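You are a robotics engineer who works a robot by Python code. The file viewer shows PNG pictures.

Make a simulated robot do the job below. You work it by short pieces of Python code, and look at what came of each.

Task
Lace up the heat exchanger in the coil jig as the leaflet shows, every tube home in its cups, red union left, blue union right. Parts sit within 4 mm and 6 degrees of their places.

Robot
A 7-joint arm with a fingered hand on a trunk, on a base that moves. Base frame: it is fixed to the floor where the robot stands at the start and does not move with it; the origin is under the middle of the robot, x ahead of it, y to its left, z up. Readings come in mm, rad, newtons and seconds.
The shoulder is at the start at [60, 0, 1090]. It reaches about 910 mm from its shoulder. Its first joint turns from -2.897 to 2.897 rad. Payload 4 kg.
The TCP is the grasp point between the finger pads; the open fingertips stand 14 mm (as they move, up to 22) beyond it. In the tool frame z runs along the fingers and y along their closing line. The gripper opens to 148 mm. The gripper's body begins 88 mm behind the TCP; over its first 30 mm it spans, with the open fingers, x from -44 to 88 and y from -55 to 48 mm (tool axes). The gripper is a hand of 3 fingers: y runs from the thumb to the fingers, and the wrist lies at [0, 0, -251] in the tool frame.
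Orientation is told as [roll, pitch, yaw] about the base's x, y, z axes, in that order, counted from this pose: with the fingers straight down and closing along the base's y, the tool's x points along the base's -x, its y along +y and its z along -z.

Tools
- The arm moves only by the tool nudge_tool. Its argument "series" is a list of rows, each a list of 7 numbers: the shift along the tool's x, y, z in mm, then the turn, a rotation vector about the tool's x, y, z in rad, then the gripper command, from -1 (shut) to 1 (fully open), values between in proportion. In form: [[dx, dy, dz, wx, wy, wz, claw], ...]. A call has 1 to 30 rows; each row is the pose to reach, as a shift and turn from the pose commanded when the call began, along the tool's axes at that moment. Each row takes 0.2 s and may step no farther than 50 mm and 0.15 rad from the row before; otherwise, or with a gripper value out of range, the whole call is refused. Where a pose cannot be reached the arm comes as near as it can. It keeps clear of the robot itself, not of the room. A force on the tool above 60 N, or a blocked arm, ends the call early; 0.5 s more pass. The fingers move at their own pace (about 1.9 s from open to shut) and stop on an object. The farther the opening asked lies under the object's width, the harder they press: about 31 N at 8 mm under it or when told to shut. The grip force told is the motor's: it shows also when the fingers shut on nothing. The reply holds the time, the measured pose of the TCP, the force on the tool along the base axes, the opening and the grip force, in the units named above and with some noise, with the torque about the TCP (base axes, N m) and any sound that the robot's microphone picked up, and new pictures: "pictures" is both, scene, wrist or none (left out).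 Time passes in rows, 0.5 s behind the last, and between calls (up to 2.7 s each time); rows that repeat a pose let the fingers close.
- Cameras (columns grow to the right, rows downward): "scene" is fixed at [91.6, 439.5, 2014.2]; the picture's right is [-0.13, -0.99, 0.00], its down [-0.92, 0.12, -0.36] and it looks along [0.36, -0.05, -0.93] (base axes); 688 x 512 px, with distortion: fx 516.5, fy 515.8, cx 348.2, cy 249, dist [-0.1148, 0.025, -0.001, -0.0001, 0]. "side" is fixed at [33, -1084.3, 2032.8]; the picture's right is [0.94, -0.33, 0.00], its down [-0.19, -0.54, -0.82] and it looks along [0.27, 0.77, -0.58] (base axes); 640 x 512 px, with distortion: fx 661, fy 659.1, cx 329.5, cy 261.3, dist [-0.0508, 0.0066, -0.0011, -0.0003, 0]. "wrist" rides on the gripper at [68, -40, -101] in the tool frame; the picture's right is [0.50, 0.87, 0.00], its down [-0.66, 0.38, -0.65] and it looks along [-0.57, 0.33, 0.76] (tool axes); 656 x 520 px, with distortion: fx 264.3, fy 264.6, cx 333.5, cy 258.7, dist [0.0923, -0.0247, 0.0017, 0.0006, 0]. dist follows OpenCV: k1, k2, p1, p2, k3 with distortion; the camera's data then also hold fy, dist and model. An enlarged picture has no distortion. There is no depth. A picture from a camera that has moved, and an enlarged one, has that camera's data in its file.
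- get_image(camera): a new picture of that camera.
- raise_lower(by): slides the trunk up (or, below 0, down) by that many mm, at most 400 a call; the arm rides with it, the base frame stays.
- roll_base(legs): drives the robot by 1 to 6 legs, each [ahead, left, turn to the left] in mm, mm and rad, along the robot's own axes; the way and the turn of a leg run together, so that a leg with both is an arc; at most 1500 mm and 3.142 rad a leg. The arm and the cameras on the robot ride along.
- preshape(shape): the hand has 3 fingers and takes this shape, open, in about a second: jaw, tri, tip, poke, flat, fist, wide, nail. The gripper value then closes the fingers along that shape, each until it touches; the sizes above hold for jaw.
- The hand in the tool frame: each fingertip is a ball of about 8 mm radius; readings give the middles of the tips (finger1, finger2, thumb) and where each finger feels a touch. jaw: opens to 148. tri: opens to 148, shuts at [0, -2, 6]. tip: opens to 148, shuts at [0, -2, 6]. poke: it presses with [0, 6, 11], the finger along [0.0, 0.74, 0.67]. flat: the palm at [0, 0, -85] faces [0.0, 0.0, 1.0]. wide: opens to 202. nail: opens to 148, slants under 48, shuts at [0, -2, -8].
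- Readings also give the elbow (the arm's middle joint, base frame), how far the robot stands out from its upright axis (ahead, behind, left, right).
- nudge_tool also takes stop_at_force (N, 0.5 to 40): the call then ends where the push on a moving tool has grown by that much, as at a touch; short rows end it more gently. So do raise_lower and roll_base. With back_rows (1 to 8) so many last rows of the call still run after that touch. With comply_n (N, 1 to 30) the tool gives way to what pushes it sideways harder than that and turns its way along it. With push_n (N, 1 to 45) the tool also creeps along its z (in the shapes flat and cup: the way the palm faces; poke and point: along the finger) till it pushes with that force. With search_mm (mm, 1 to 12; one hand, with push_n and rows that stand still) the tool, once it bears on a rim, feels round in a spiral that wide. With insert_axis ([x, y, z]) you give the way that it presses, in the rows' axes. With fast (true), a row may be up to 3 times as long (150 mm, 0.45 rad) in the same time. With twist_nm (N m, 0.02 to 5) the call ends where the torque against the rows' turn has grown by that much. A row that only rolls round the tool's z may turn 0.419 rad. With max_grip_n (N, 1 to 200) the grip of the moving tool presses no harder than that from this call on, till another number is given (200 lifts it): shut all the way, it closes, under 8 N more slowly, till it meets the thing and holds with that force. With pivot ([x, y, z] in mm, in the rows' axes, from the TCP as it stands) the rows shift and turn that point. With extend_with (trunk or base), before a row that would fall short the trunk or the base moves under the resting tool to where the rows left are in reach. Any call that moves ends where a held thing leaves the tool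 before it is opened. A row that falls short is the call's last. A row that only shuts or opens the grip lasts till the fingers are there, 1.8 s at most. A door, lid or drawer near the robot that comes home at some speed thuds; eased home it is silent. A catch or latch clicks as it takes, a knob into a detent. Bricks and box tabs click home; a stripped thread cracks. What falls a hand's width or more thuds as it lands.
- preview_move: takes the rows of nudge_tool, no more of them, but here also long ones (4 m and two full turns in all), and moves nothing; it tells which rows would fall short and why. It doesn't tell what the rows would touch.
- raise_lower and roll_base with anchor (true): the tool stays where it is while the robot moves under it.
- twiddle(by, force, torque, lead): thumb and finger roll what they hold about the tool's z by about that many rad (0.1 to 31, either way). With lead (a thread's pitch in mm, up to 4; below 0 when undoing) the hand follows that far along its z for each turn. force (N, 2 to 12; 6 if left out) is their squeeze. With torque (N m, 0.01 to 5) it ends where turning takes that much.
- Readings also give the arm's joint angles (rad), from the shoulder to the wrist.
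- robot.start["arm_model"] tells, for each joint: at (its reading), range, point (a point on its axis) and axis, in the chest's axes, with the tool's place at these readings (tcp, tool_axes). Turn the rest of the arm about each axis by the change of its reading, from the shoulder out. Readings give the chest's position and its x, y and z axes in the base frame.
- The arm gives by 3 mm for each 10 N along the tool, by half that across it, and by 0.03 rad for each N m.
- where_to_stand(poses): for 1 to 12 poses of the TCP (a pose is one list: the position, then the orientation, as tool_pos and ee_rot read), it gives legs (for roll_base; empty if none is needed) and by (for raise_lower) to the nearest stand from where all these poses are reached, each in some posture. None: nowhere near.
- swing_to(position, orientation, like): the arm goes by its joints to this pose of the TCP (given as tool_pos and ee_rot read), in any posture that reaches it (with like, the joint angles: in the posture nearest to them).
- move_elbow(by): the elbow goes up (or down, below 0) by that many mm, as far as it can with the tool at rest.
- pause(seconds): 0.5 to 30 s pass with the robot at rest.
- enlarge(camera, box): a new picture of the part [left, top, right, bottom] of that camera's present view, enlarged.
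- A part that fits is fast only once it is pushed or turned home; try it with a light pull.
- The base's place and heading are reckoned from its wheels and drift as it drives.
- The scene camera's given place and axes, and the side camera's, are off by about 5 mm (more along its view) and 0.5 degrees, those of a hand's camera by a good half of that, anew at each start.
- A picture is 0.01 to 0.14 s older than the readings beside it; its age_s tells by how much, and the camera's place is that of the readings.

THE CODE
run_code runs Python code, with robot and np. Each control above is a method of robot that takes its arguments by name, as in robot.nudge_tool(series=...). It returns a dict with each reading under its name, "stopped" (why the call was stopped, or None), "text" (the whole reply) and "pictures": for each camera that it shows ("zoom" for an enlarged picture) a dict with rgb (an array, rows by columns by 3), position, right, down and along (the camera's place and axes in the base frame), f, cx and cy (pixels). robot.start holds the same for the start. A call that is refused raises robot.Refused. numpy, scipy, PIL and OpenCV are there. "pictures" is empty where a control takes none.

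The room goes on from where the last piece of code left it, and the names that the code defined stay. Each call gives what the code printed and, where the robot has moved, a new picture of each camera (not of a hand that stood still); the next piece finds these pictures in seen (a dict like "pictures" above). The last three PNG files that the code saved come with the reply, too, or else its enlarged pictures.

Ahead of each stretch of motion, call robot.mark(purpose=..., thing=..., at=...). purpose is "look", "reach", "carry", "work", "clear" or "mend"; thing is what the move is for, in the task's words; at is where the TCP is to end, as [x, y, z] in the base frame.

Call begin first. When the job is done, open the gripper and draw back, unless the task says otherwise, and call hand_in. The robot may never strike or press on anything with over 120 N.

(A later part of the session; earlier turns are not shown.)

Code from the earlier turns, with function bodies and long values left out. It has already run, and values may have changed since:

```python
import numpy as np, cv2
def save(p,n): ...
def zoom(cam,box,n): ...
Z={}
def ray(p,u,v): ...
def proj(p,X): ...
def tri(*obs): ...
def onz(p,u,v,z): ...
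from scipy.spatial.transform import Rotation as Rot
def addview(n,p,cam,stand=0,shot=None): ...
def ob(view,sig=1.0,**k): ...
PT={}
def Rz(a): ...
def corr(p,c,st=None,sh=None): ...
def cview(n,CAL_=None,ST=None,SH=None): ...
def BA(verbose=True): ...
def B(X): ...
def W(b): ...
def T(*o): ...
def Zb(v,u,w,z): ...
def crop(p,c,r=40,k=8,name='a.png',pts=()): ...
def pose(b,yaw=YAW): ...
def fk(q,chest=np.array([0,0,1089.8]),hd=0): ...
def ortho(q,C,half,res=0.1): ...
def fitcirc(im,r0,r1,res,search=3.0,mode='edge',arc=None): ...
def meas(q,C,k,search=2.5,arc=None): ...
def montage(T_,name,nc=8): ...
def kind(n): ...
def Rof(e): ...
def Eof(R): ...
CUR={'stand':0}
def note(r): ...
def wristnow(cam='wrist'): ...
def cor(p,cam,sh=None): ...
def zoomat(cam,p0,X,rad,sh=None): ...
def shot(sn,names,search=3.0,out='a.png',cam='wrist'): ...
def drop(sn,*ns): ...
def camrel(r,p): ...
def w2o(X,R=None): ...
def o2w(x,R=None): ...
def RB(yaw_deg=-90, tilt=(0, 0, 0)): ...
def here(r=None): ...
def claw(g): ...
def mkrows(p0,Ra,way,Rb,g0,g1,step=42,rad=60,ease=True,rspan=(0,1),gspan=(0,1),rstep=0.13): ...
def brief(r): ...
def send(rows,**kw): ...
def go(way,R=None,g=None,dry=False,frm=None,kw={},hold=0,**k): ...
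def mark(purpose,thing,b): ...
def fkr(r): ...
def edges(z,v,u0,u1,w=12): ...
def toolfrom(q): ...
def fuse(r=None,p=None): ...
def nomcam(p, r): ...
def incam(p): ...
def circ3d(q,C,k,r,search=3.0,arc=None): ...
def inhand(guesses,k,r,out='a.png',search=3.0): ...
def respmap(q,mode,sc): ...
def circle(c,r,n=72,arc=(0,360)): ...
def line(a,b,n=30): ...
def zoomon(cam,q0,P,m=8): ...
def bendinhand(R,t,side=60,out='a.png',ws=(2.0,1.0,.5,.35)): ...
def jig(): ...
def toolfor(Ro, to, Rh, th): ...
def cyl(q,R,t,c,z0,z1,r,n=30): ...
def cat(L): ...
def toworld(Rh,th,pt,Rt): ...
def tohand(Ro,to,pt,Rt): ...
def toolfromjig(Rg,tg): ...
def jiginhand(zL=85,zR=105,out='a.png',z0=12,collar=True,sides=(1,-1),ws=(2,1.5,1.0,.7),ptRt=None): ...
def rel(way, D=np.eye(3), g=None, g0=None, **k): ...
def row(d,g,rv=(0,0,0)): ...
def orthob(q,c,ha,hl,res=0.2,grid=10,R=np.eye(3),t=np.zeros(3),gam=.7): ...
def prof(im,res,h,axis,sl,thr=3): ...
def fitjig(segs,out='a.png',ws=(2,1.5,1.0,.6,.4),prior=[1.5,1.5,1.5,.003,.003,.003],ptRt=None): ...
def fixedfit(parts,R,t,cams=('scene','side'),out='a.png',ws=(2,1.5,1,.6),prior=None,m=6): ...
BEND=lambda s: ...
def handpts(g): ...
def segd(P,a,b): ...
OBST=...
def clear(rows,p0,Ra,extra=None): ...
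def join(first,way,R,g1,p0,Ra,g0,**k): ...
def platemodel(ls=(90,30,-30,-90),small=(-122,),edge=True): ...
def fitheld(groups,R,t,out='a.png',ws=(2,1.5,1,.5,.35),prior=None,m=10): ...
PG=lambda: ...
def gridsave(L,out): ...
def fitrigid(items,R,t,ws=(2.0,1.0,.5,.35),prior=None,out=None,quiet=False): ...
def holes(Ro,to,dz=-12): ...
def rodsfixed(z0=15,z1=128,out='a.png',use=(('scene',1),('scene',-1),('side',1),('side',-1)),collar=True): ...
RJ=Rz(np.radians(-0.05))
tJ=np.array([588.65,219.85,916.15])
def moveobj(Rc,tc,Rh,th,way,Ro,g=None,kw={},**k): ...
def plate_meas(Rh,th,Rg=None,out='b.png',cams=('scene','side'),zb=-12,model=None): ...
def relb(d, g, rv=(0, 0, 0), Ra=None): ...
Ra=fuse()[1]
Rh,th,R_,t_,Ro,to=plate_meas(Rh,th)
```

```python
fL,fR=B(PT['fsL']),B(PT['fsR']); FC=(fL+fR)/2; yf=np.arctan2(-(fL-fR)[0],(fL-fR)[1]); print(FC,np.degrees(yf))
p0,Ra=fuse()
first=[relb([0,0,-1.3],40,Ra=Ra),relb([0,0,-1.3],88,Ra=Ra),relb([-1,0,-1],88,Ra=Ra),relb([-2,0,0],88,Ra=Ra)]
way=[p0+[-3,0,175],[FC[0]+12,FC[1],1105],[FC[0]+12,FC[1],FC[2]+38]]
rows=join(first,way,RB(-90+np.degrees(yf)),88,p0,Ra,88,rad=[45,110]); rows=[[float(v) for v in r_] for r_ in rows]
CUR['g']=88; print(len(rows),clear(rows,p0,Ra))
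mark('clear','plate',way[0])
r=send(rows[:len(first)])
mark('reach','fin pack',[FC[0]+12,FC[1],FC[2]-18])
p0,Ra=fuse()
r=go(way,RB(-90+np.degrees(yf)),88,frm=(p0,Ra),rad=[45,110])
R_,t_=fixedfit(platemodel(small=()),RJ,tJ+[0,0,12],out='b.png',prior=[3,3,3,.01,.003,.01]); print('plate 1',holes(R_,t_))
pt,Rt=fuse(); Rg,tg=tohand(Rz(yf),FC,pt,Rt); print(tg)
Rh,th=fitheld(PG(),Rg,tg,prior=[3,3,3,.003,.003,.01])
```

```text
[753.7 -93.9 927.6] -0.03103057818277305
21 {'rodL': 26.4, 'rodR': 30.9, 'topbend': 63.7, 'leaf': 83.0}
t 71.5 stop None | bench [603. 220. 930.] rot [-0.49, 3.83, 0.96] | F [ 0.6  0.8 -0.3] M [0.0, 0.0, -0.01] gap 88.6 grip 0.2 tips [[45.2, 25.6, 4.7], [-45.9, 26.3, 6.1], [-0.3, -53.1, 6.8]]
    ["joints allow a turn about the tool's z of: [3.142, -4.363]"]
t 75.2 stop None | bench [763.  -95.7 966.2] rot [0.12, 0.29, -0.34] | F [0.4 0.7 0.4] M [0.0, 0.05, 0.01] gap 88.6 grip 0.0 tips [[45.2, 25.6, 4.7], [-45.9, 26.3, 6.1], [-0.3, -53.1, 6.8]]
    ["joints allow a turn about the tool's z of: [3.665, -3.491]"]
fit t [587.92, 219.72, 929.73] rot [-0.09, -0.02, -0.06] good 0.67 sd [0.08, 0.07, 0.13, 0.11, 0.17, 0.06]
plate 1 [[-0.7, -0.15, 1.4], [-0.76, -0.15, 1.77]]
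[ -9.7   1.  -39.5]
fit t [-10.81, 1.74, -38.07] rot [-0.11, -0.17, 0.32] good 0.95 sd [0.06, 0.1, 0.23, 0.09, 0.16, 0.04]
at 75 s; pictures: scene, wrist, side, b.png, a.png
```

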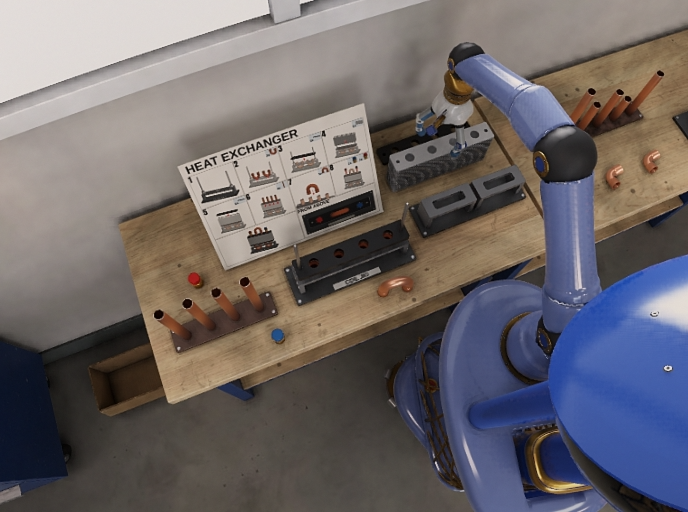

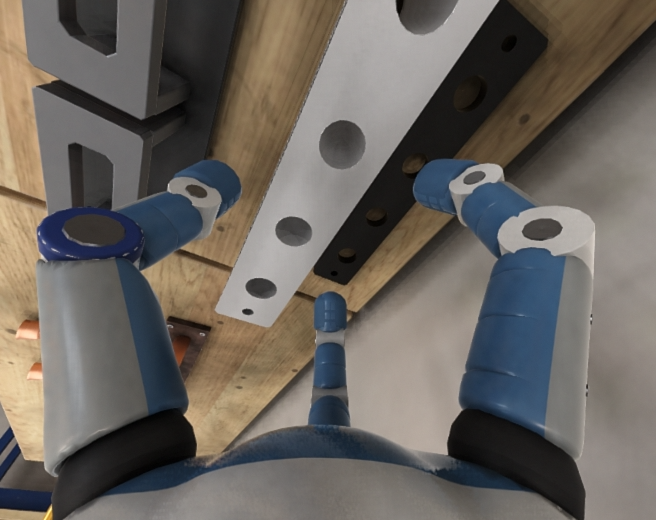

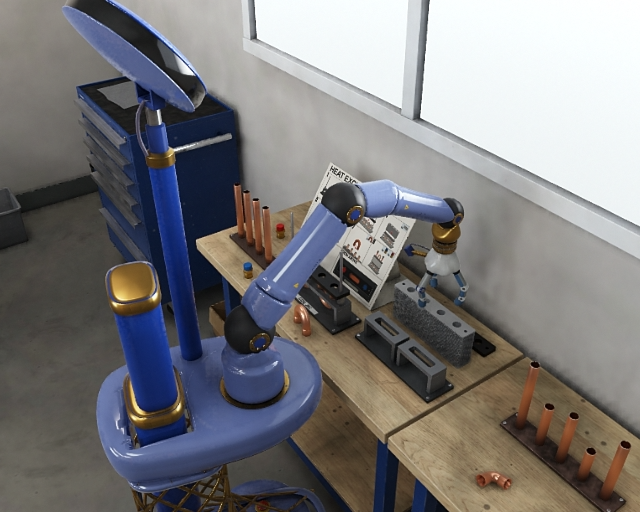

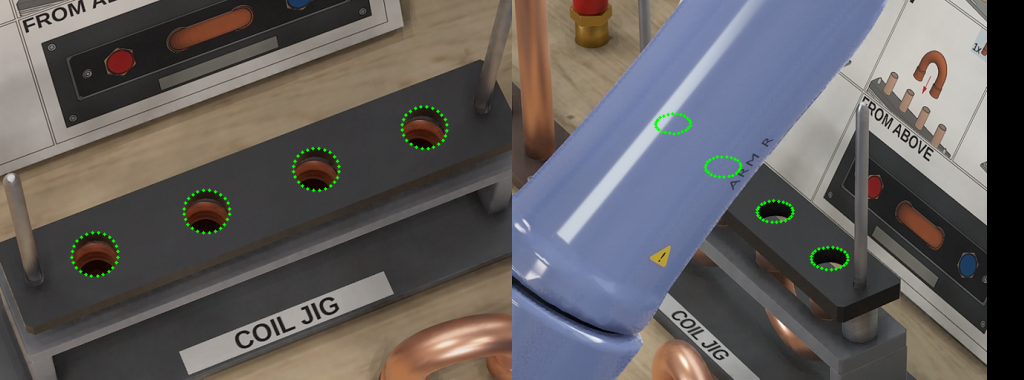

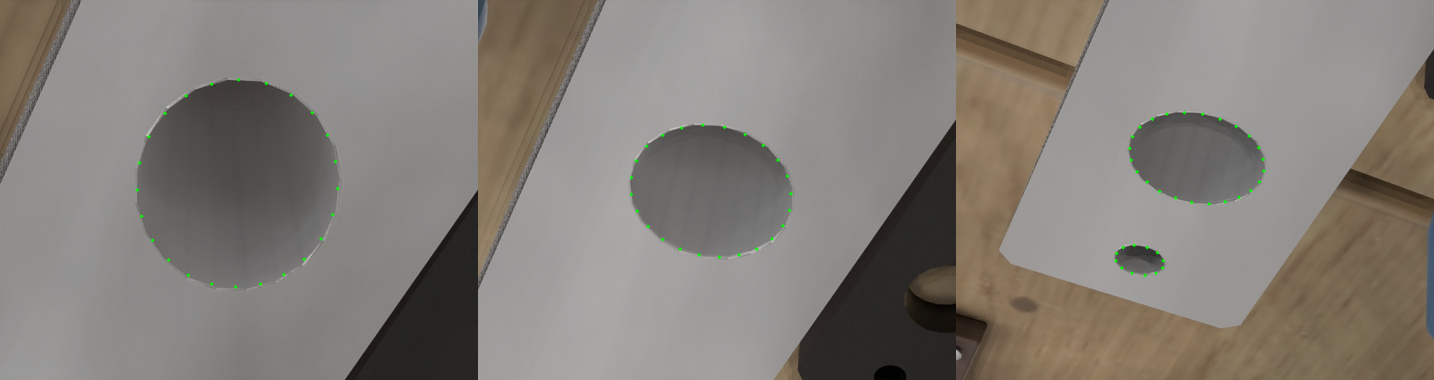

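```python
rv=Rot.from_matrix(Rh).as_rotvec()*[.9,.9,1]; d=th+Rh@[13.5,0,0]
rows=[row(d*[1,1,0]*f+[0,0,-z],88,rv*f) for f,z in ((.6,7),(1,20),(1,35),(1,47),(1,53))]
r=send(rows)
Rh,th=fitheld(PG(),np.eye(3),np.array([-13.5,0,15.]),prior=[3,3,3,.005,.005,.01],ws=(3,2,1,.5,.35),out=None)
d=th+Rh@[13.5,0,0]; d[2]=0; print(d)
r=send([row(d*.7,78),row(d*.7,40),row(d*.7,40),row(d*.7,40)],max_grip_n=28); CUR['g']=40
Rh,th=fitheld(PG(),np.eye(3),np.array([-13.5,0,15.]),prior=[3,3,3,.05,.05,.05],ws=(3,2,1,.5,.35))
Z['sd']=zoom('side',[385,255,485,375],'c.png')
```

```text
t 76.6 stop None | bench [766.2 -93.3 913.1] rot [-0.23, -0.17, 0.12] | F [ 0.2 -0.4 -0.2] M [-0.03, -0.0, -0.01] gap 88.6 grip 0.1 tips [[45.2, 25.6, 4.7], [-45.9, 26.3, 6.1], [-0.3, -53.1, 6.8]]
    ["joints allow a turn about the tool's z of: [3.665, -3.491]"]
fit t [-13.29, -0.82, 14.72] rot [0.08, 0.12, -0.19] good 0.89 sd [0.06, 0.12, 0.18, 0.07, 0.23, 0.04]
[ 0.2 -0.9  0. ]
t 79.4 stop None | bench [765.9 -94.5 913.7] rot [-0.23, -0.29, 0.12] | F [0.1 0.3 0.9] M [-0.01, -0.05, 0.02] gap 55.2 grip 28.5 tips [[14.5, 15.1, 1.9], [-15.1, 15.3, 2.1], [0.2, -42.8, 5.8]]
    ['mean force: [-0.09, 0.17, -0.03]', 'touch: [[15.0, 9.9, 4.5], [-14.5, 9.7, 3.5], [-0.1, -37.9, 6.4]]', "joints allow a turn about the tool's z of: [3.665, -3.491]"]
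fit t [-14.81, 0.19, 15.32] rot [0.07, -0.23, -0.1] good 0.93 sd [0.06, 0.13, 0.19, 0.07, 0.37, 0.04]
at 79 s; pictures: scene, wrist, side, a.png, c.png
```

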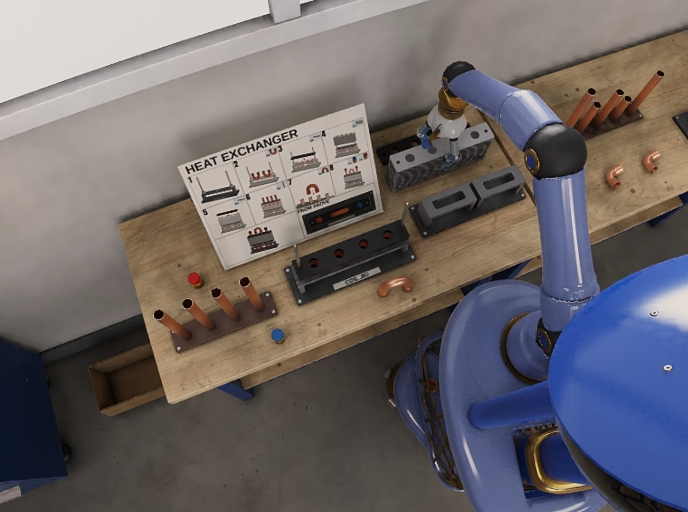

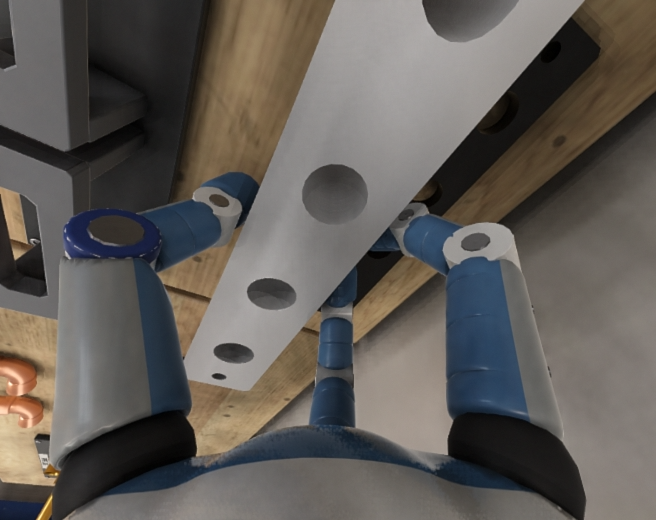

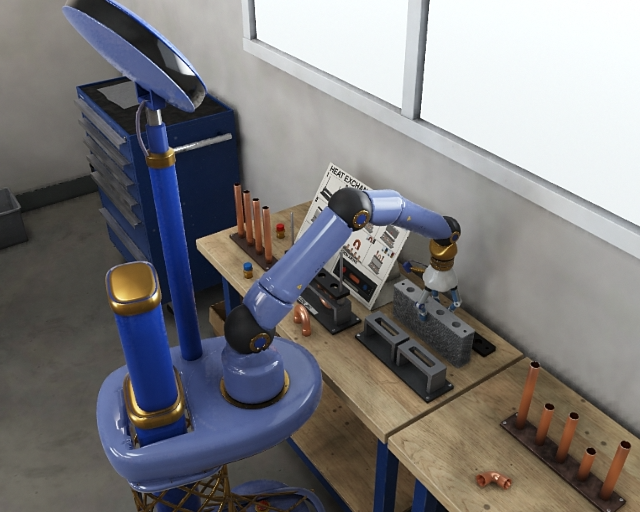

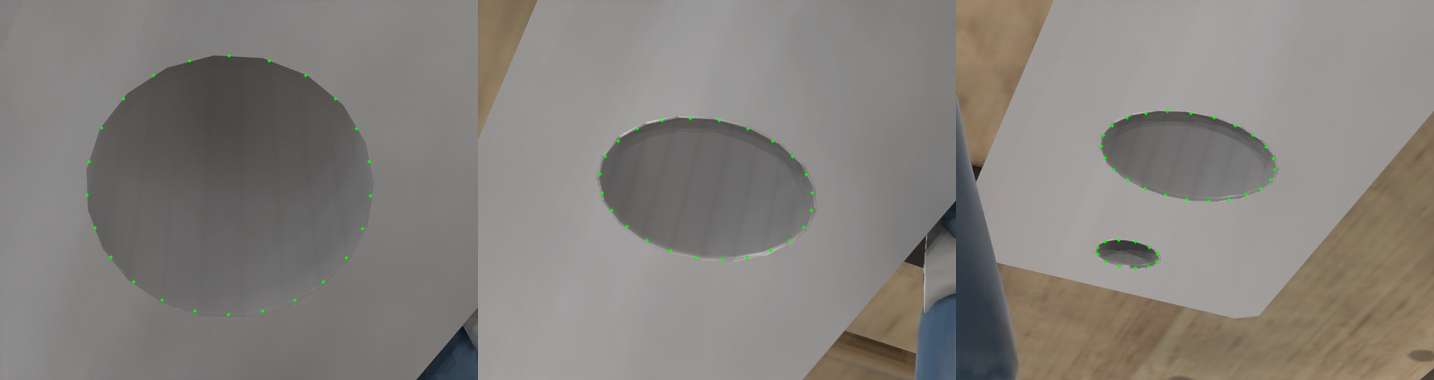

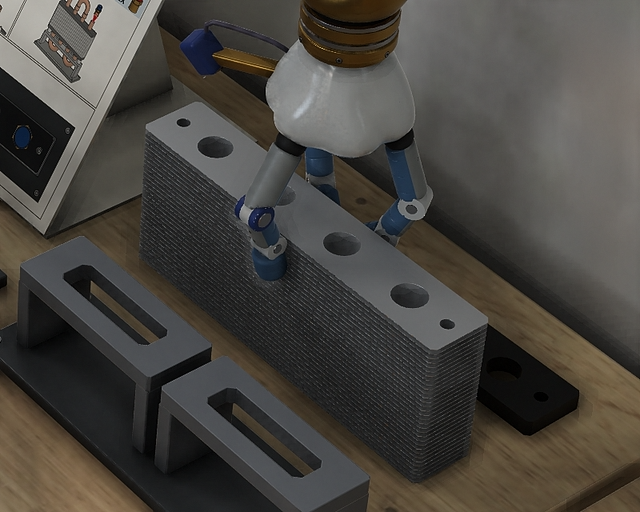

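```python
mark('carry','fin pack',[603,220,1025])
r=send([row([0,0,z],40) for z in (2,6,13,24,38,50)])
Rh,th=fitheld(PG(),Rh,th,prior=[3,3,3,.05,.05,.05],ws=(3,2,1,.5,.35),out=None)
```

```text
t 81.0 stop None | bench [767.  -94.3 966.4] rot [-0.23, -0.29, 0.12] | F [-0.6  1.3 -4.4] M [0.02, -0.09, -0.01] gap 54.7 grip 27.9 tips [[14.3, 14.0, 1.7], [-14.5, 13.3, 1.8], [0.2, -42.8, 5.8]]
    ['touch: [[14.5, 9.5, 3.6], [-15.1, 9.1, 4.4], [0.0, -39.0, 5.3]]', "joints allow a turn about the tool's z of: [3.665, -3.491]"]
fit t [-15.13, 0.32, 15.24] rot [0.2, -0.14, 0.21] good 0.86 sd [0.06, 0.12, 0.18, 0.07, 0.39, 0.04]
at 81 s; pictures: scene, wrist, side, 429_zoom.png, 430_zoom.png, 431_zoom.png
```

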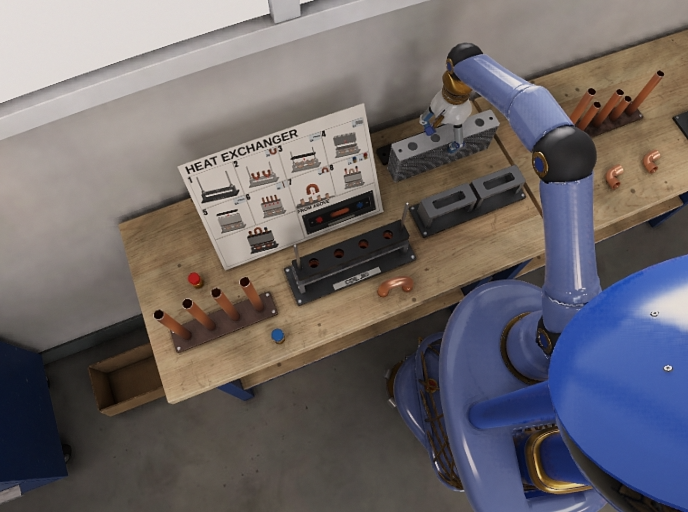

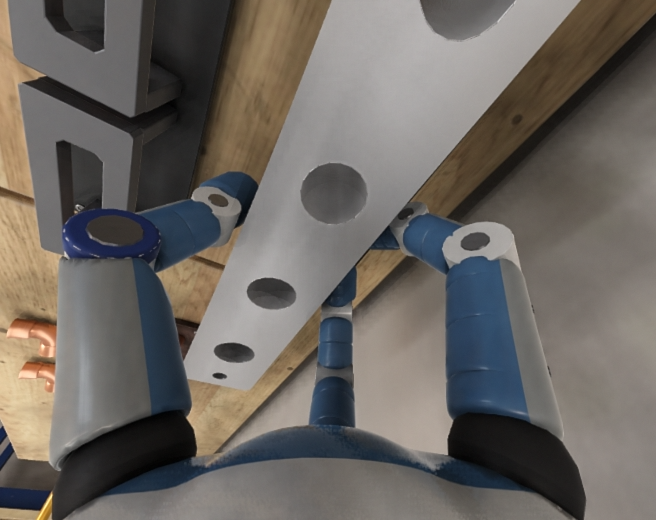

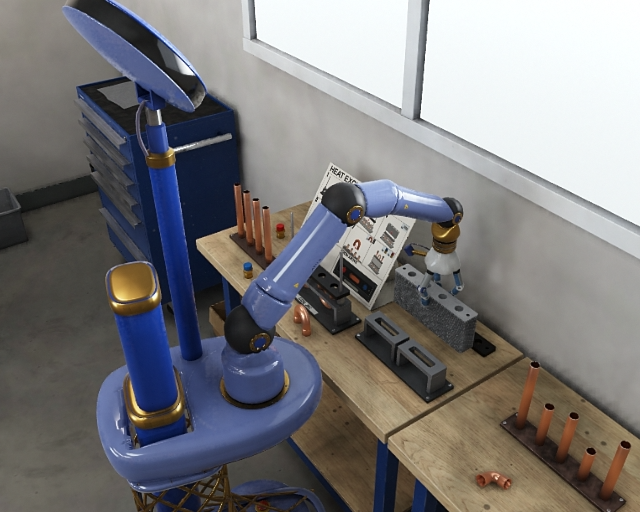

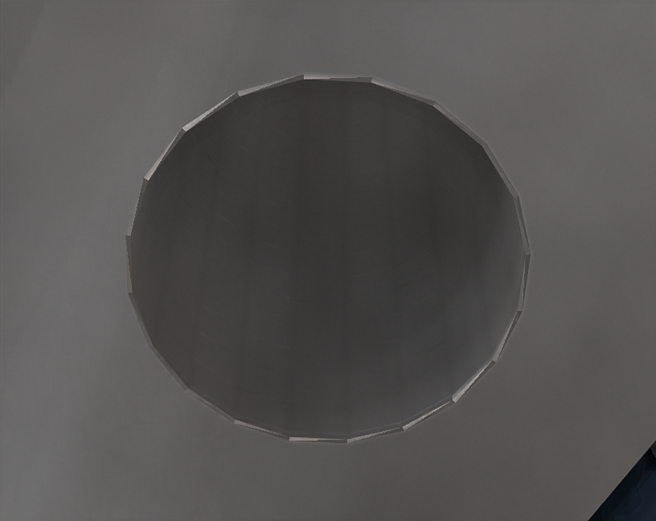

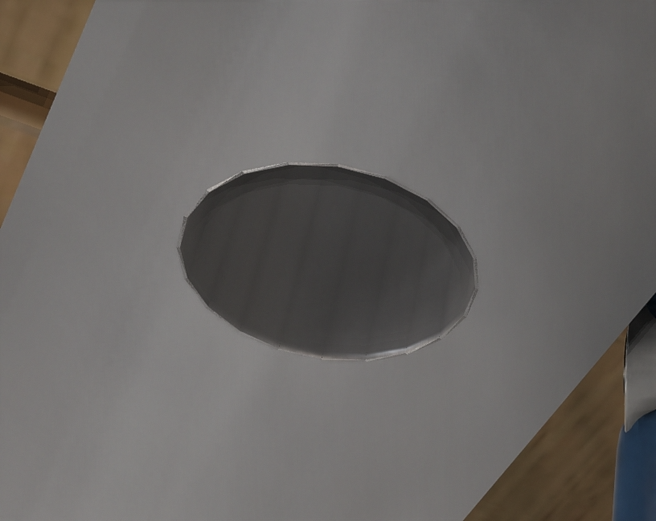

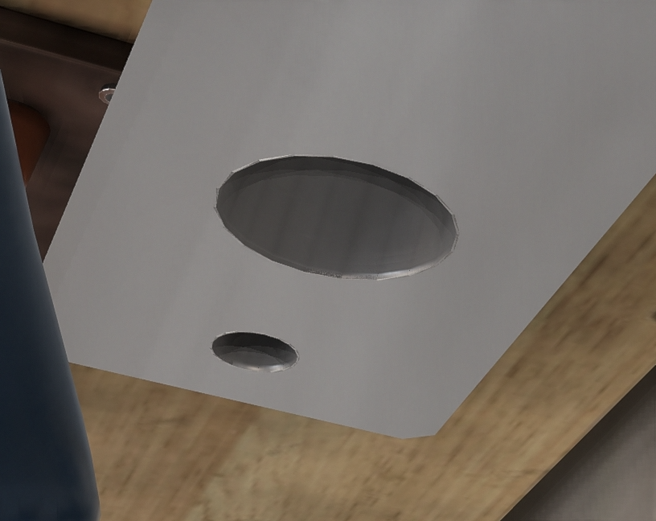

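```python
tJ=np.array([588.5,219.85,916.15])
p0,Ra=fuse(); pt,Rt=toolfor(RJ,tJ+[0,0,271],Rh,th); print(pt)
way=[[750,-92,1205],[pt[0],pt[1],1205],pt]
CUR['gh']=54
ex=np.array([list(RB().T@(th+Rh@[a,l,z]))+[8] for a in (-16,0,16) for l in np.linspace(-127,127,27) for z in (-102,-55,-8)])
rows=mkrows(p0,Ra,way,Rt,40,40,rad=[100,30],step=34); print(len(rows),clear(rows,p0,Ra,ex)); print(robot.preview_move(series=rows)['text'])
r=send(rows)
FG=lambda:[[circle([0,30,0],11.55,48),line([-24,45,0],[-24,10,0]),line([24,55,0],[24,20,0])],[circle([0,-30,0],11.55,48),line([-24,-15,0],[-24,-60,0]),line([24,-15,0],[24,-60,0])],[circle([0,-90,0],11.55,48),circle([0,-122,0],4.5,24),line([24,-80,0],[24,-128,0]),line([-20,-135,0],[20,-135,0])]]
Rh,th=fitheld(FG(),Rh,th,prior=[3,3,3,.05,.05,.05],ws=(3,2,1,.5,.35))
pt,Rt=fuse(); Ro,to=toworld(Rh,th,pt,Rt); print('fused',holes(Ro,to,-110),np.round(np.degrees(Rot.from_matrix(Ro).as_rotvec()),2))
FM=platemodel(small=(122,-122))+[line([-24,128,-110],[-24,-128,-110],60)]
R_,t_=fixedfit(FM,Ro,to,out='b.png',prior=[3,3,3,.01,.005,.01]); print('fixed',holes(R_,t_,-110))
```

```text
[ 603.6  219.4 1171.9]
19 {'rodL': 10.7, 'rodR': 10.6, 'topbend': 205.6, 'leaf': 44.3}
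every row is in reach
fingertips at the last pose, as now bent (base frame): [[538.0, 386.0, 1169.0], [546.0, 357.0, 1169.0], [487.0, 357.0, 1165.0]]
t 85.3 stop None | bench [ 603.3  218.7 1173. ] rot [-0.46, 0.4, -0.4] | F [ 0.9  0.2 -4.4] M [-0.01, -0.07, 0.0] gap 55.5 grip 28.3 tips [[15.8, 14.4, 2.1], [-16.1, 13.7, 2.1], [0.2, -42.8, 5.8]]
    ['touch: [[15.7, 9.1, 3.6], [-16.2, 8.9, 4.8], [-0.3, -39.5, 6.1]]', "joints allow a turn about the tool's z of: [2.443, -4.363]"]
fit t [-15.5, 0.41, 14.9] rot [0.09, -0.49, 0.32] good 0.94 sd [0.02, 0.08, 0.08, 0.03, 0.15, 0.02]
fused [[0.07, 0.41, 160.05], [0.05, 0.41, 161.38]] [-0.3 -0.2 -0.1]
fit t [588.73, 220.71, 1186.39] rot [-0.29, -0.23, -0.02] good 0.67 sd [0.06, 0.05, 0.09, 0.06, 0.06, 0.04]
fixed [[0.6, 0.29, 159.62], [0.74, 0.29, 160.87]]
at 85 s; pictures: scene, wrist, side, a.png, b.png
```

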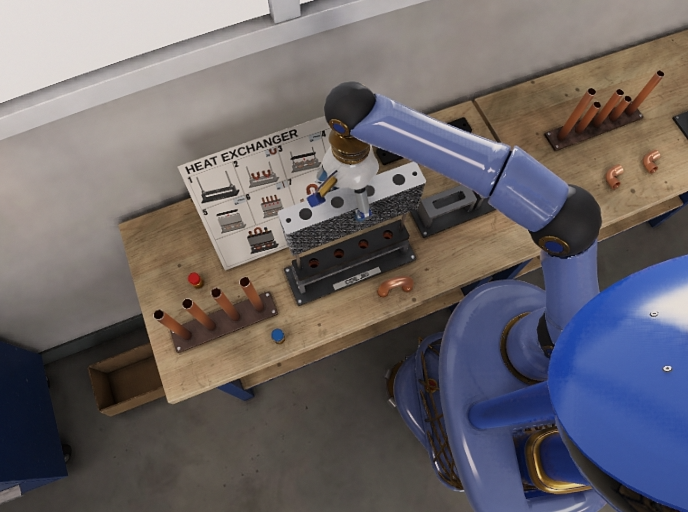

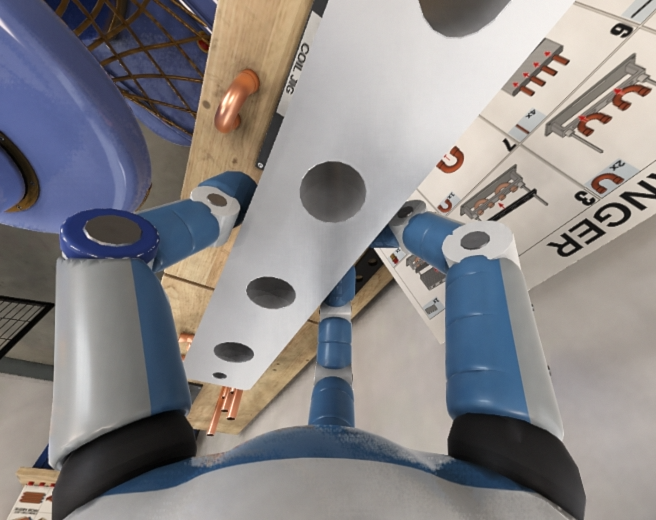

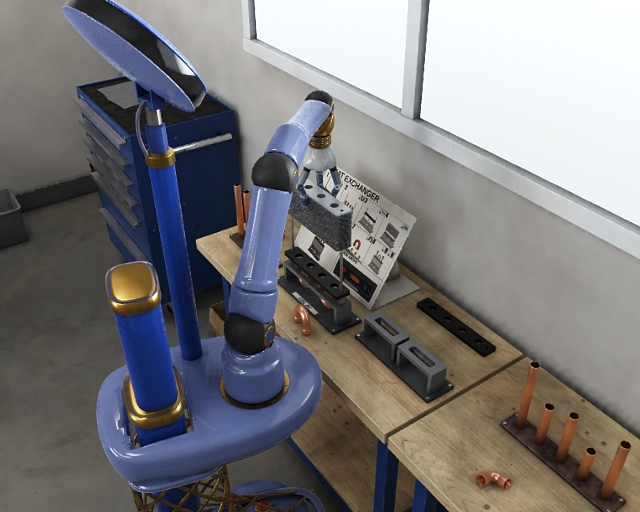

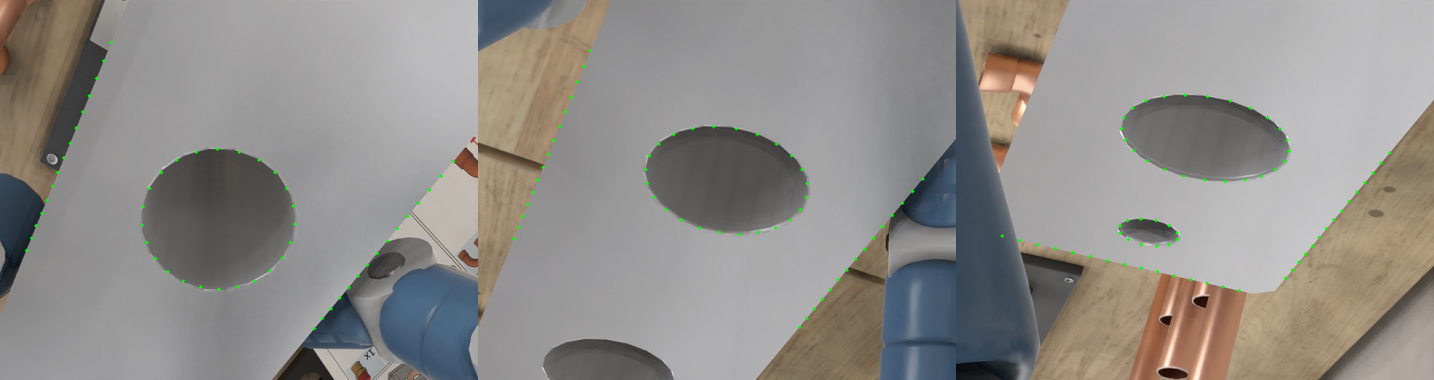

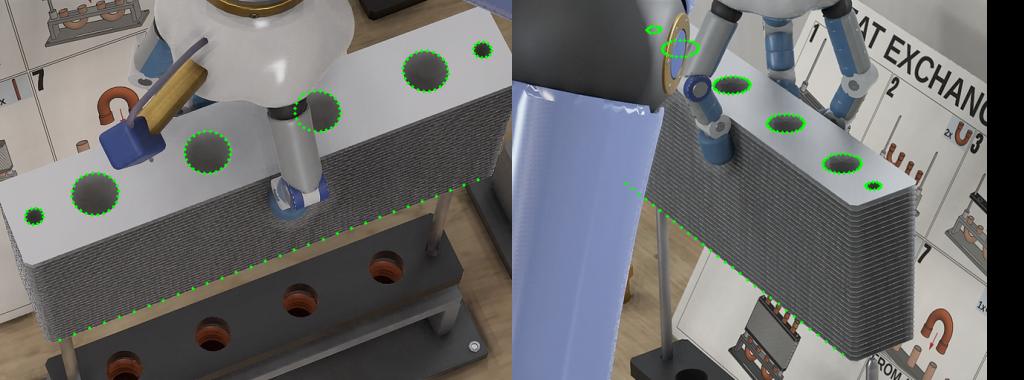

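```python
Ra=fuse()[1]
r=send([relb([0,-.6,-z],40,[.003,.002,0],Ra) for z in np.linspace(5,35,7)],stop_at_force=5)
def fin_meas(Rh,th,zb=-110):
    Rh,th=fitheld(FG(),Rh,th,prior=[3,3,3,.05,.05,.05],ws=(3,2,1,.5,.35),out=None)
    pt,Rt=fuse(); Ro,to=toworld(Rh,th,pt,Rt); print('fused',holes(Ro,to,zb),holes(Ro,to,0),np.round(np.degrees(Rot.from_matrix(Ro).as_rotvec()),2))
    R_,t_=fixedfit(FM,Ro,to,out='b.png',prior=[3,3,3,.01,.005,.01]); print('fixed',holes(R_,t_,zb),holes(R_,t_,0))
    return Rh,th,R_,t_
Rh,th,R_,t_=fin_meas(Rh,th)
```

```text
t 87.1 stop None | bench [ 603.5  218.5 1135.2] rot [-0.28, 0.63, -0.4] | F [ 0.4  0.5 -4. ] M [0.02, -0.07, -0.01] gap 55.5 grip 28.3 tips [[15.8, 14.4, 2.1], [-16.1, 13.7, 2.1], [0.2, -42.8, 5.8]]
    ['touch: [[15.5, 9.0, 4.0], [-16.3, 9.3, 3.7], [-0.6, -38.5, 6.2]]', "joints allow a turn about the tool's z of: [2.443, -4.363]"]
fit t [-15.48, 0.38, 14.9] rot [0.14, -0.45, 0.31] good 0.99 sd [0.02, 0.07, 0.08, 0.03, 0.15, 0.02]
fused [[-0.59, 0.35, 124.39], [-0.51, 0.35, 124.57]] [[-0.2, 0.44, 234.38], [-0.12, 0.44, 234.57]] [-0.   0.2 -0. ]
fit t [589.1, 219.59, 1150.39] rot [-0.02, 0.36, -0.05] good 0.65 sd [0.06, 0.05, 0.08, 0.05, 0.06, 0.04]
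fixed [[-0.09, -0.3, 124.19], [-0.09, -0.3, 124.29]] [[0.6, -0.26, 234.19], [0.61, -0.26, 234.29]]
at 87 s; pictures: scene, wrist, side, b.png
```

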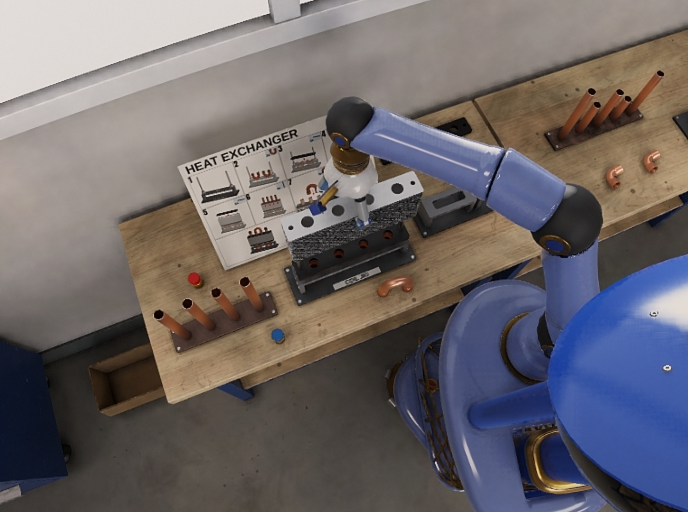

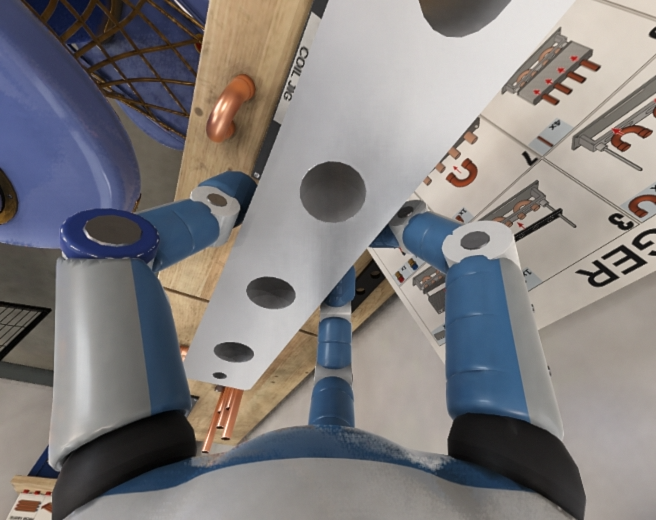

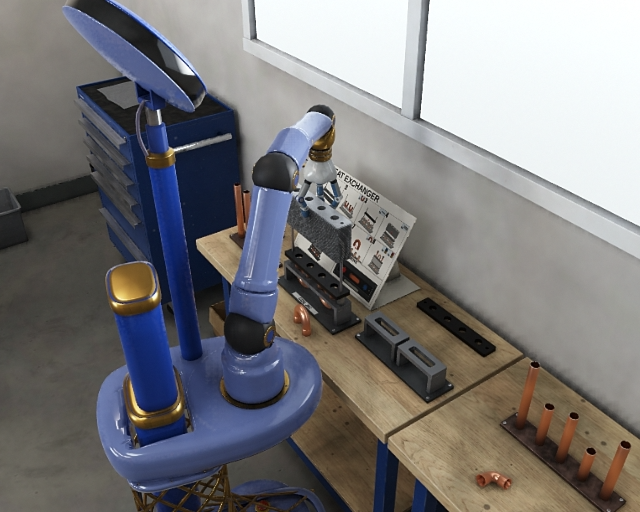

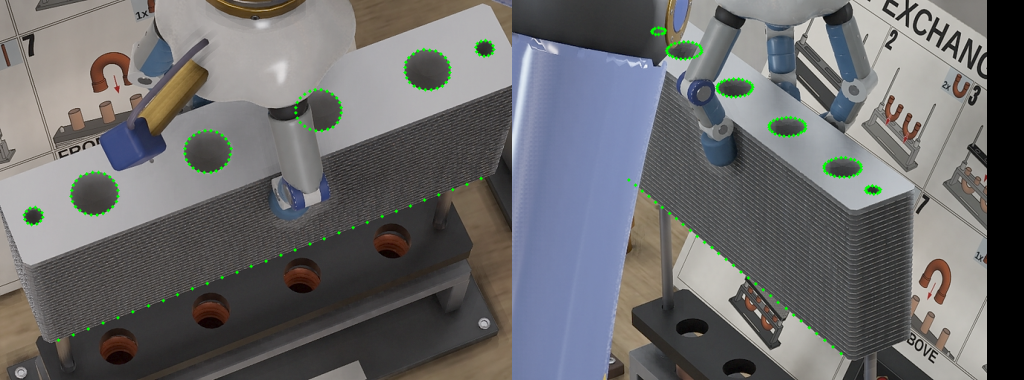

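```python
Ra=fuse()[1]
r=send([relb([0,.1,-z],40,[0,-.002,0],Ra) for z in np.linspace(5,60,12)],stop_at_force=7)
Rh,th,R_,t_=fin_meas(Rh,th)
```

```text
t 89.9 stop None | bench [ 604.2  219.  1075.6] rot [-0.4, 0.75, -0.35] | F [ 0.1  0.4 -3.3] M [-0.0, -0.01, 0.01] gap 55.6 grip 27.6 tips [[15.8, 14.4, 2.1], [-16.1, 13.7, 2.1], [-0.4, -44.5, 6.1]]
    ['touch: [[15.0, 8.7, 4.4], [-16.3, 9.4, 4.2], [-0.2, -38.8, 5.8]]', "joints allow a turn about the tool's z of: [2.443, -4.363]"]
fit t [-15.58, 0.38, 14.83] rot [0.25, -0.42, 0.32] good 0.97 sd [0.02, 0.07, 0.08, 0.03, 0.15, 0.02]
fused [[-0.24, 0.64, 64.48], [-0.18, 0.64, 64.2]] [[0.3, 0.52, 174.48], [0.37, 0.52, 174.2]] [ 0.1  0.3 -0. ]
fit t [589.29, 219.16, 1090.21] rot [0.08, 0.45, -0.06] good 0.81 sd [0.06, 0.05, 0.07, 0.05, 0.05, 0.03]
fixed [[-0.05, -0.54, 64.24], [-0.11, -0.54, 63.9]] [[0.82, -0.69, 174.24], [0.76, -0.69, 173.89]]
at 90 s; pictures: scene, wrist, side, b.png
```

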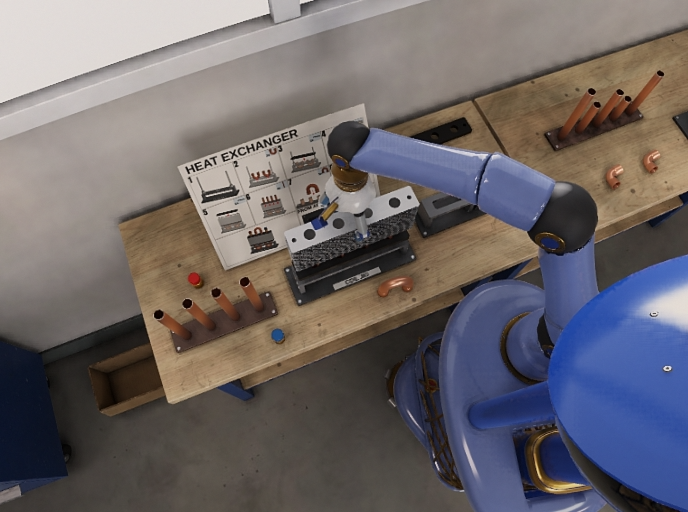

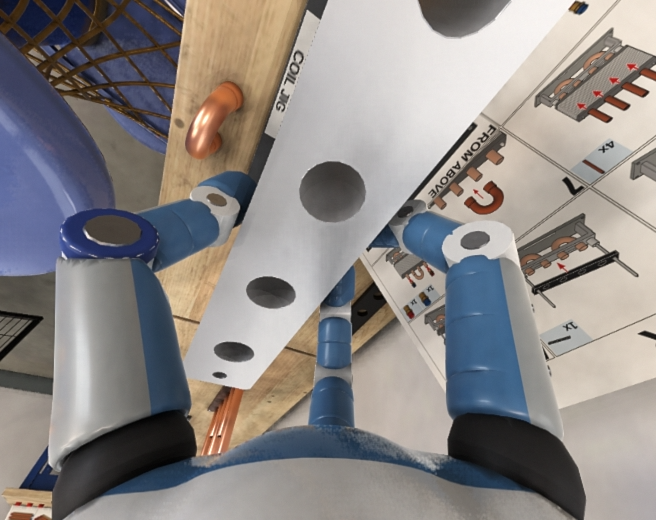

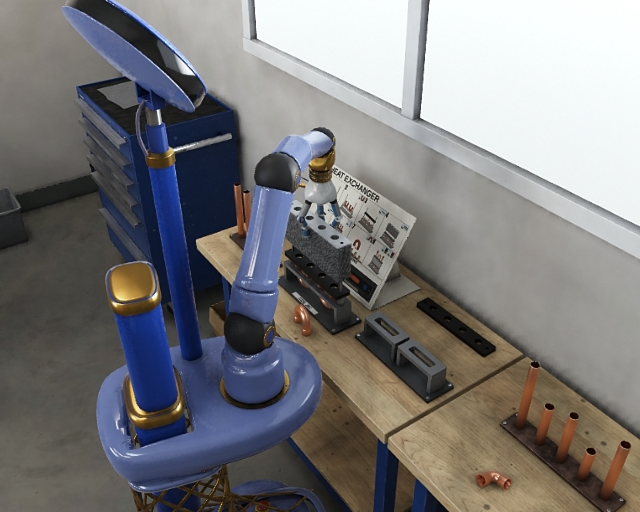

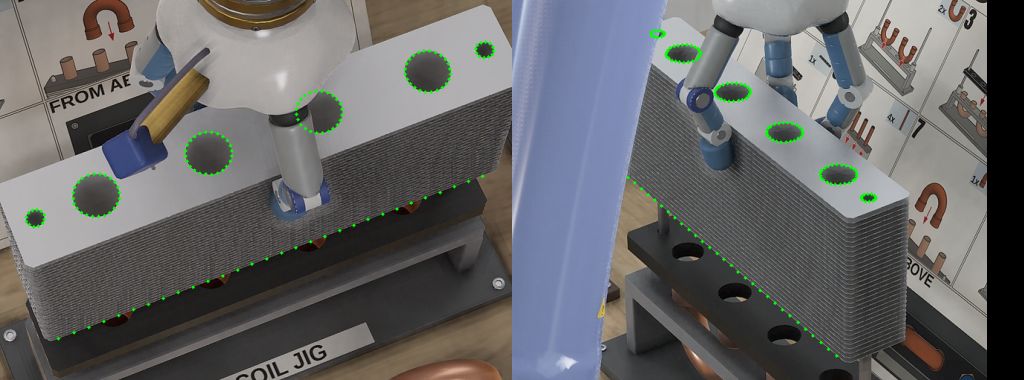

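```python
Ra=fuse()[1]
r=send([relb([-.5,.3,-z],40,[0,-.003,0],Ra) for z in list(np.linspace(5,45,9))+[48,51,53]],stop_at_force=9)
Rh,th,R_,t_=fin_meas(Rh,th)
```

```text
t 92.8 stop None | bench [ 604.   218.6 1025.8] rot [-0.23, 0.29, -0.46] | F [-0.6 -1.1  0.3] M [0.0, 0.05, 0.0] gap 56.1 grip 28.1 tips [[15.8, 14.4, 2.1], [-16.1, 13.7, 2.1], [-0.4, -44.5, 6.1]]
    ['touch: [[16.2, 9.2, 2.9], [-15.7, 9.2, 4.0], [-0.5, -39.8, 6.1]]', "joints allow a turn about the tool's z of: [2.443, -4.363]"]
fit t [-15.58, 0.4, 14.97] rot [0.09, -0.26, 0.29] good 0.92 sd [0.02, 0.07, 0.08, 0.03, 0.14, 0.02]
fused [[0.4, 0.48, 14.82], [0.26, 0.48, 14.86]] [[0.34, 0.49, 124.82], [0.2, 0.49, 124.86]] [-0.  -0.  -0.1]
fit t [588.76, 219.76, 1039.75] rot [0.01, 0.12, -0.06] good 0.8 sd [0.06, 0.05, 0.08, 0.05, 0.05, 0.03]
fixed [[0.04, -0.07, 13.63], [0.02, -0.07, 13.57]] [[0.27, -0.09, 123.63], [0.25, -0.09, 123.57]]
at 93 s; pictures: scene, wrist, side, b.png
```

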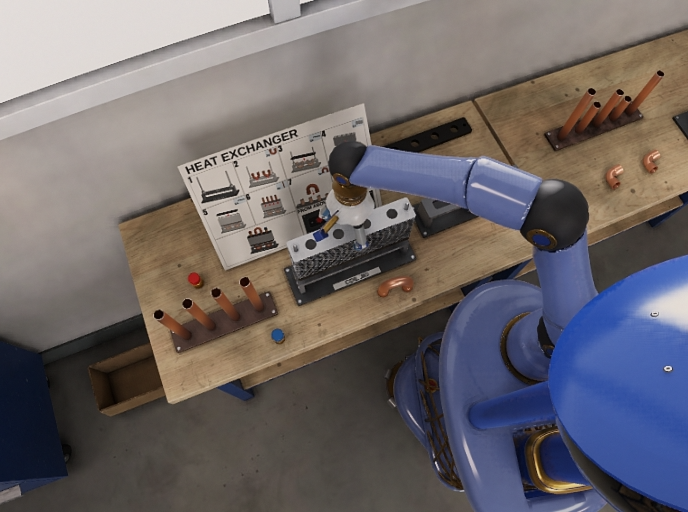

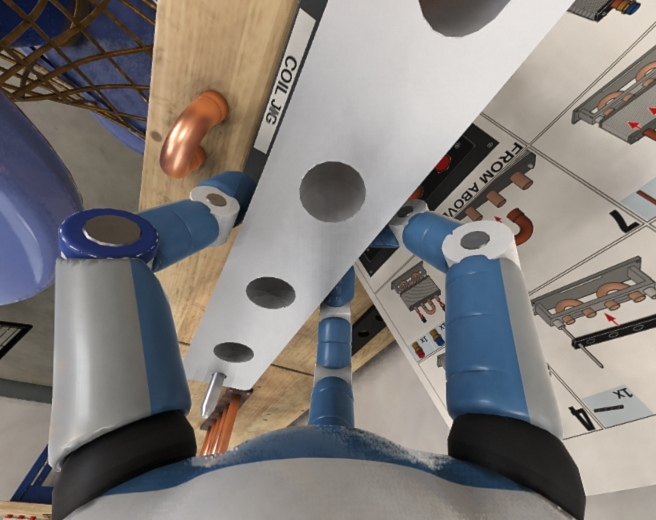

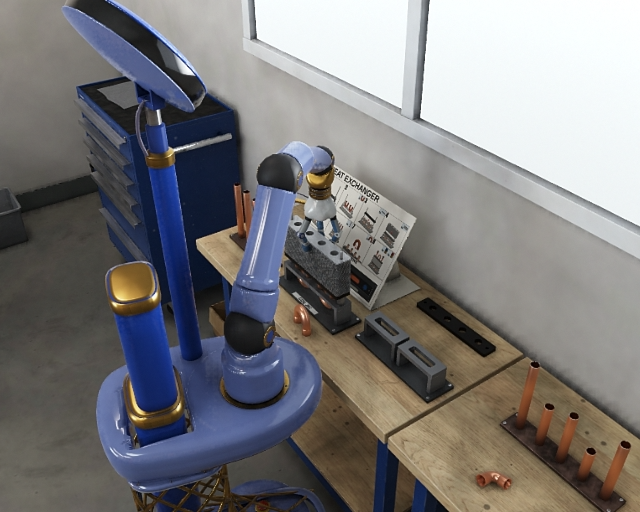

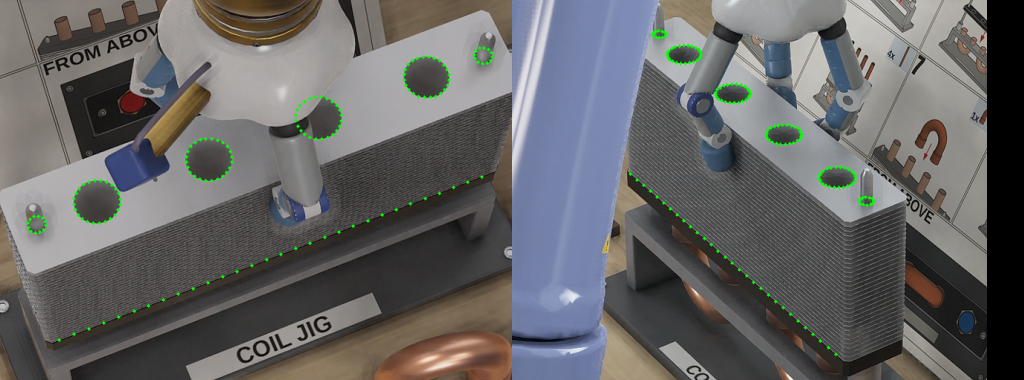

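```python
pL,pR=B(PT['p2sL']),B(PT['p2sR']); P2=(pL+pR)/2; y2=np.arctan2(-(pL-pR)[0],(pL-pR)[1]); print(P2,np.degrees(y2))
R2,t2=fixedfit(platemodel(small=(122,-122)),Rz(y2),P2,out='a.png',prior=[3,3,.3,.002,.002,.02],ws=(3,2,1,.6))
z1=zoom('scene',[0,200,200,400],'b.png'); addview('wl1',z1,'scene')
z2=zoom('side',[200,0,640,420],'c.png'); addview('wl2',z2,'side')
```

```text
[ 838.7 -102.5  829.7] 1.014914439699842
fit t [838.87, -102.59, 829.26] rot [0.05, -0.01, 1.05] good 0.68 sd [0.08, 0.06, 0.08, 0.05, 0.11, 0.05]
at 93 s; pictures: a.png, b.png, c.png
```

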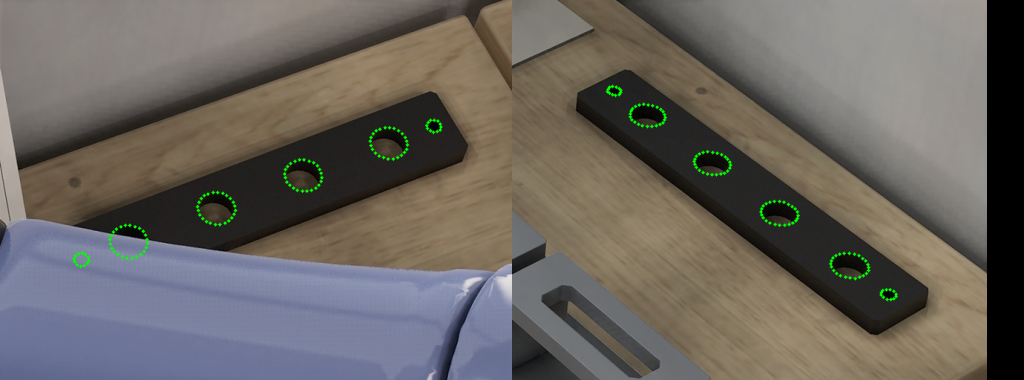

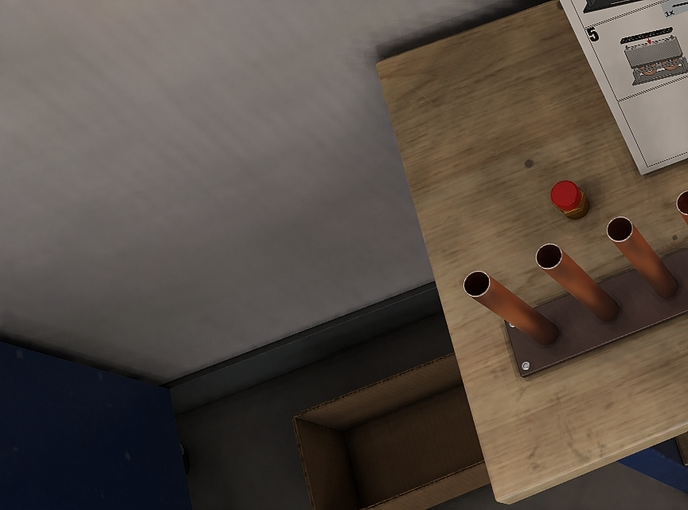

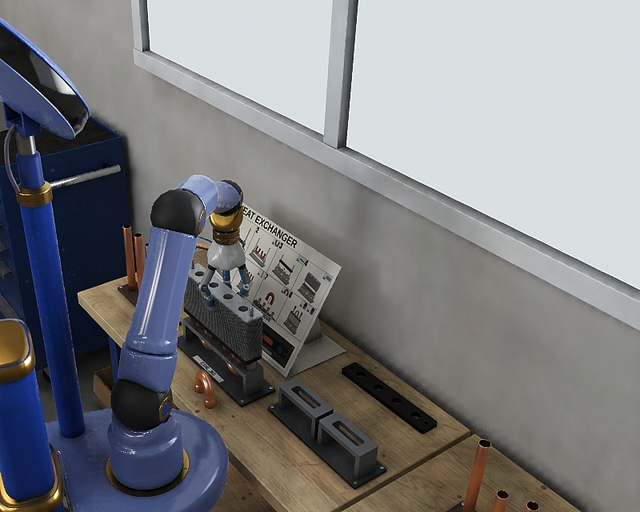

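```python
print('floor line',Zb('wl1',175,412,0),Zb('wl1',440,312,0),'skirting top',Zb('wl1',165,384,100),Zb('wl1',433,284,100))
print('mullion foot',T(('S0',274,24),('wl2',324,142)),T(('S0',300,17),('wl2',336,148)))
print('bench back',Zb('wl1',376,65,817.7))
```

```text
floor line [ 924.7 1389.1    0. ] [921.8 961.6  -0. ] skirting top [ 937.1 1346.1  100. ] [934.1 932.4 100. ]
mullion foot (array([ 897. ,  245. , 1319.9]), [1.1, 1.1]) (array([ 892.2,  197.5, 1322.8]), [1.2, 1.2])
bench back [913.3 727.9 817.7]
at 93 s; pictures: none, as the robot has not moved
```

```python
p0,Ra=fuse()
mark('clear','fin pack',p0+[0,0,75])
r=send([relb([0,0,0],88,Ra=Ra),relb([-1.5,0,0],88,Ra=Ra),relb([-2,0,1],88,Ra=Ra)]); CUR['g']=88
p0,Ra=fuse()
tp=t2+R2@[12,0,0]
way=[p0+[0,0,85],[690,-40,1110],[790,-100,935],[tp[0],tp[1],915],[tp[0],tp[1],868]]
rows=mkrows(p0,Ra,way,RB(-90+1.05),88,86,rad=[35,90,60,30]); OBST['sill']=([895,-600,1297],[895,900,1297],25)
print(len(rows),clear(rows,p0,Ra)); print(robot.preview_move(series=rows)['text'])
print(robot.preview_move(series=[list(Ra.T@(tp+[0,0,2]-p0))+list(Rot.from_matrix(Ra.T@RB(-89,(0,.085,0))).as_rotvec())+[0]])['text'])
```

```text
t 95.6 stop None | bench [ 601.4  219.6 1025. ] rot [-0.11, 0.29, -0.46] | F [0.3 0.1 0. ] M [0.01, 0.02, 0.02] gap 88.0 grip 0.0 tips [[45.3, 26.1, 6.4], [-45.5, 26.4, 5.9], [0.5, -52.2, 6.4]]
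    ["joints allow a turn about the tool's z of: [2.443, -4.538]"]
18 {'rodL': 60.8, 'rodR': 26.7, 'topbend': 143.3, 'leaf': 90.1, 'sill': 68.3}
every row is in reach
fingertips at the last pose, as now bent (base frame): [[864.0, 172.0, 862.0], [889.0, 86.0, 862.0], [802.0, 107.0, 862.0]]
every row is in reach
fingertips at the last pose, as now bent (base frame): [[864.0, 172.0, 823.0], [889.0, 86.0, 823.0], [802.0, 107.0, 829.0]]
at 96 s; pictures: scene, wrist, side
```

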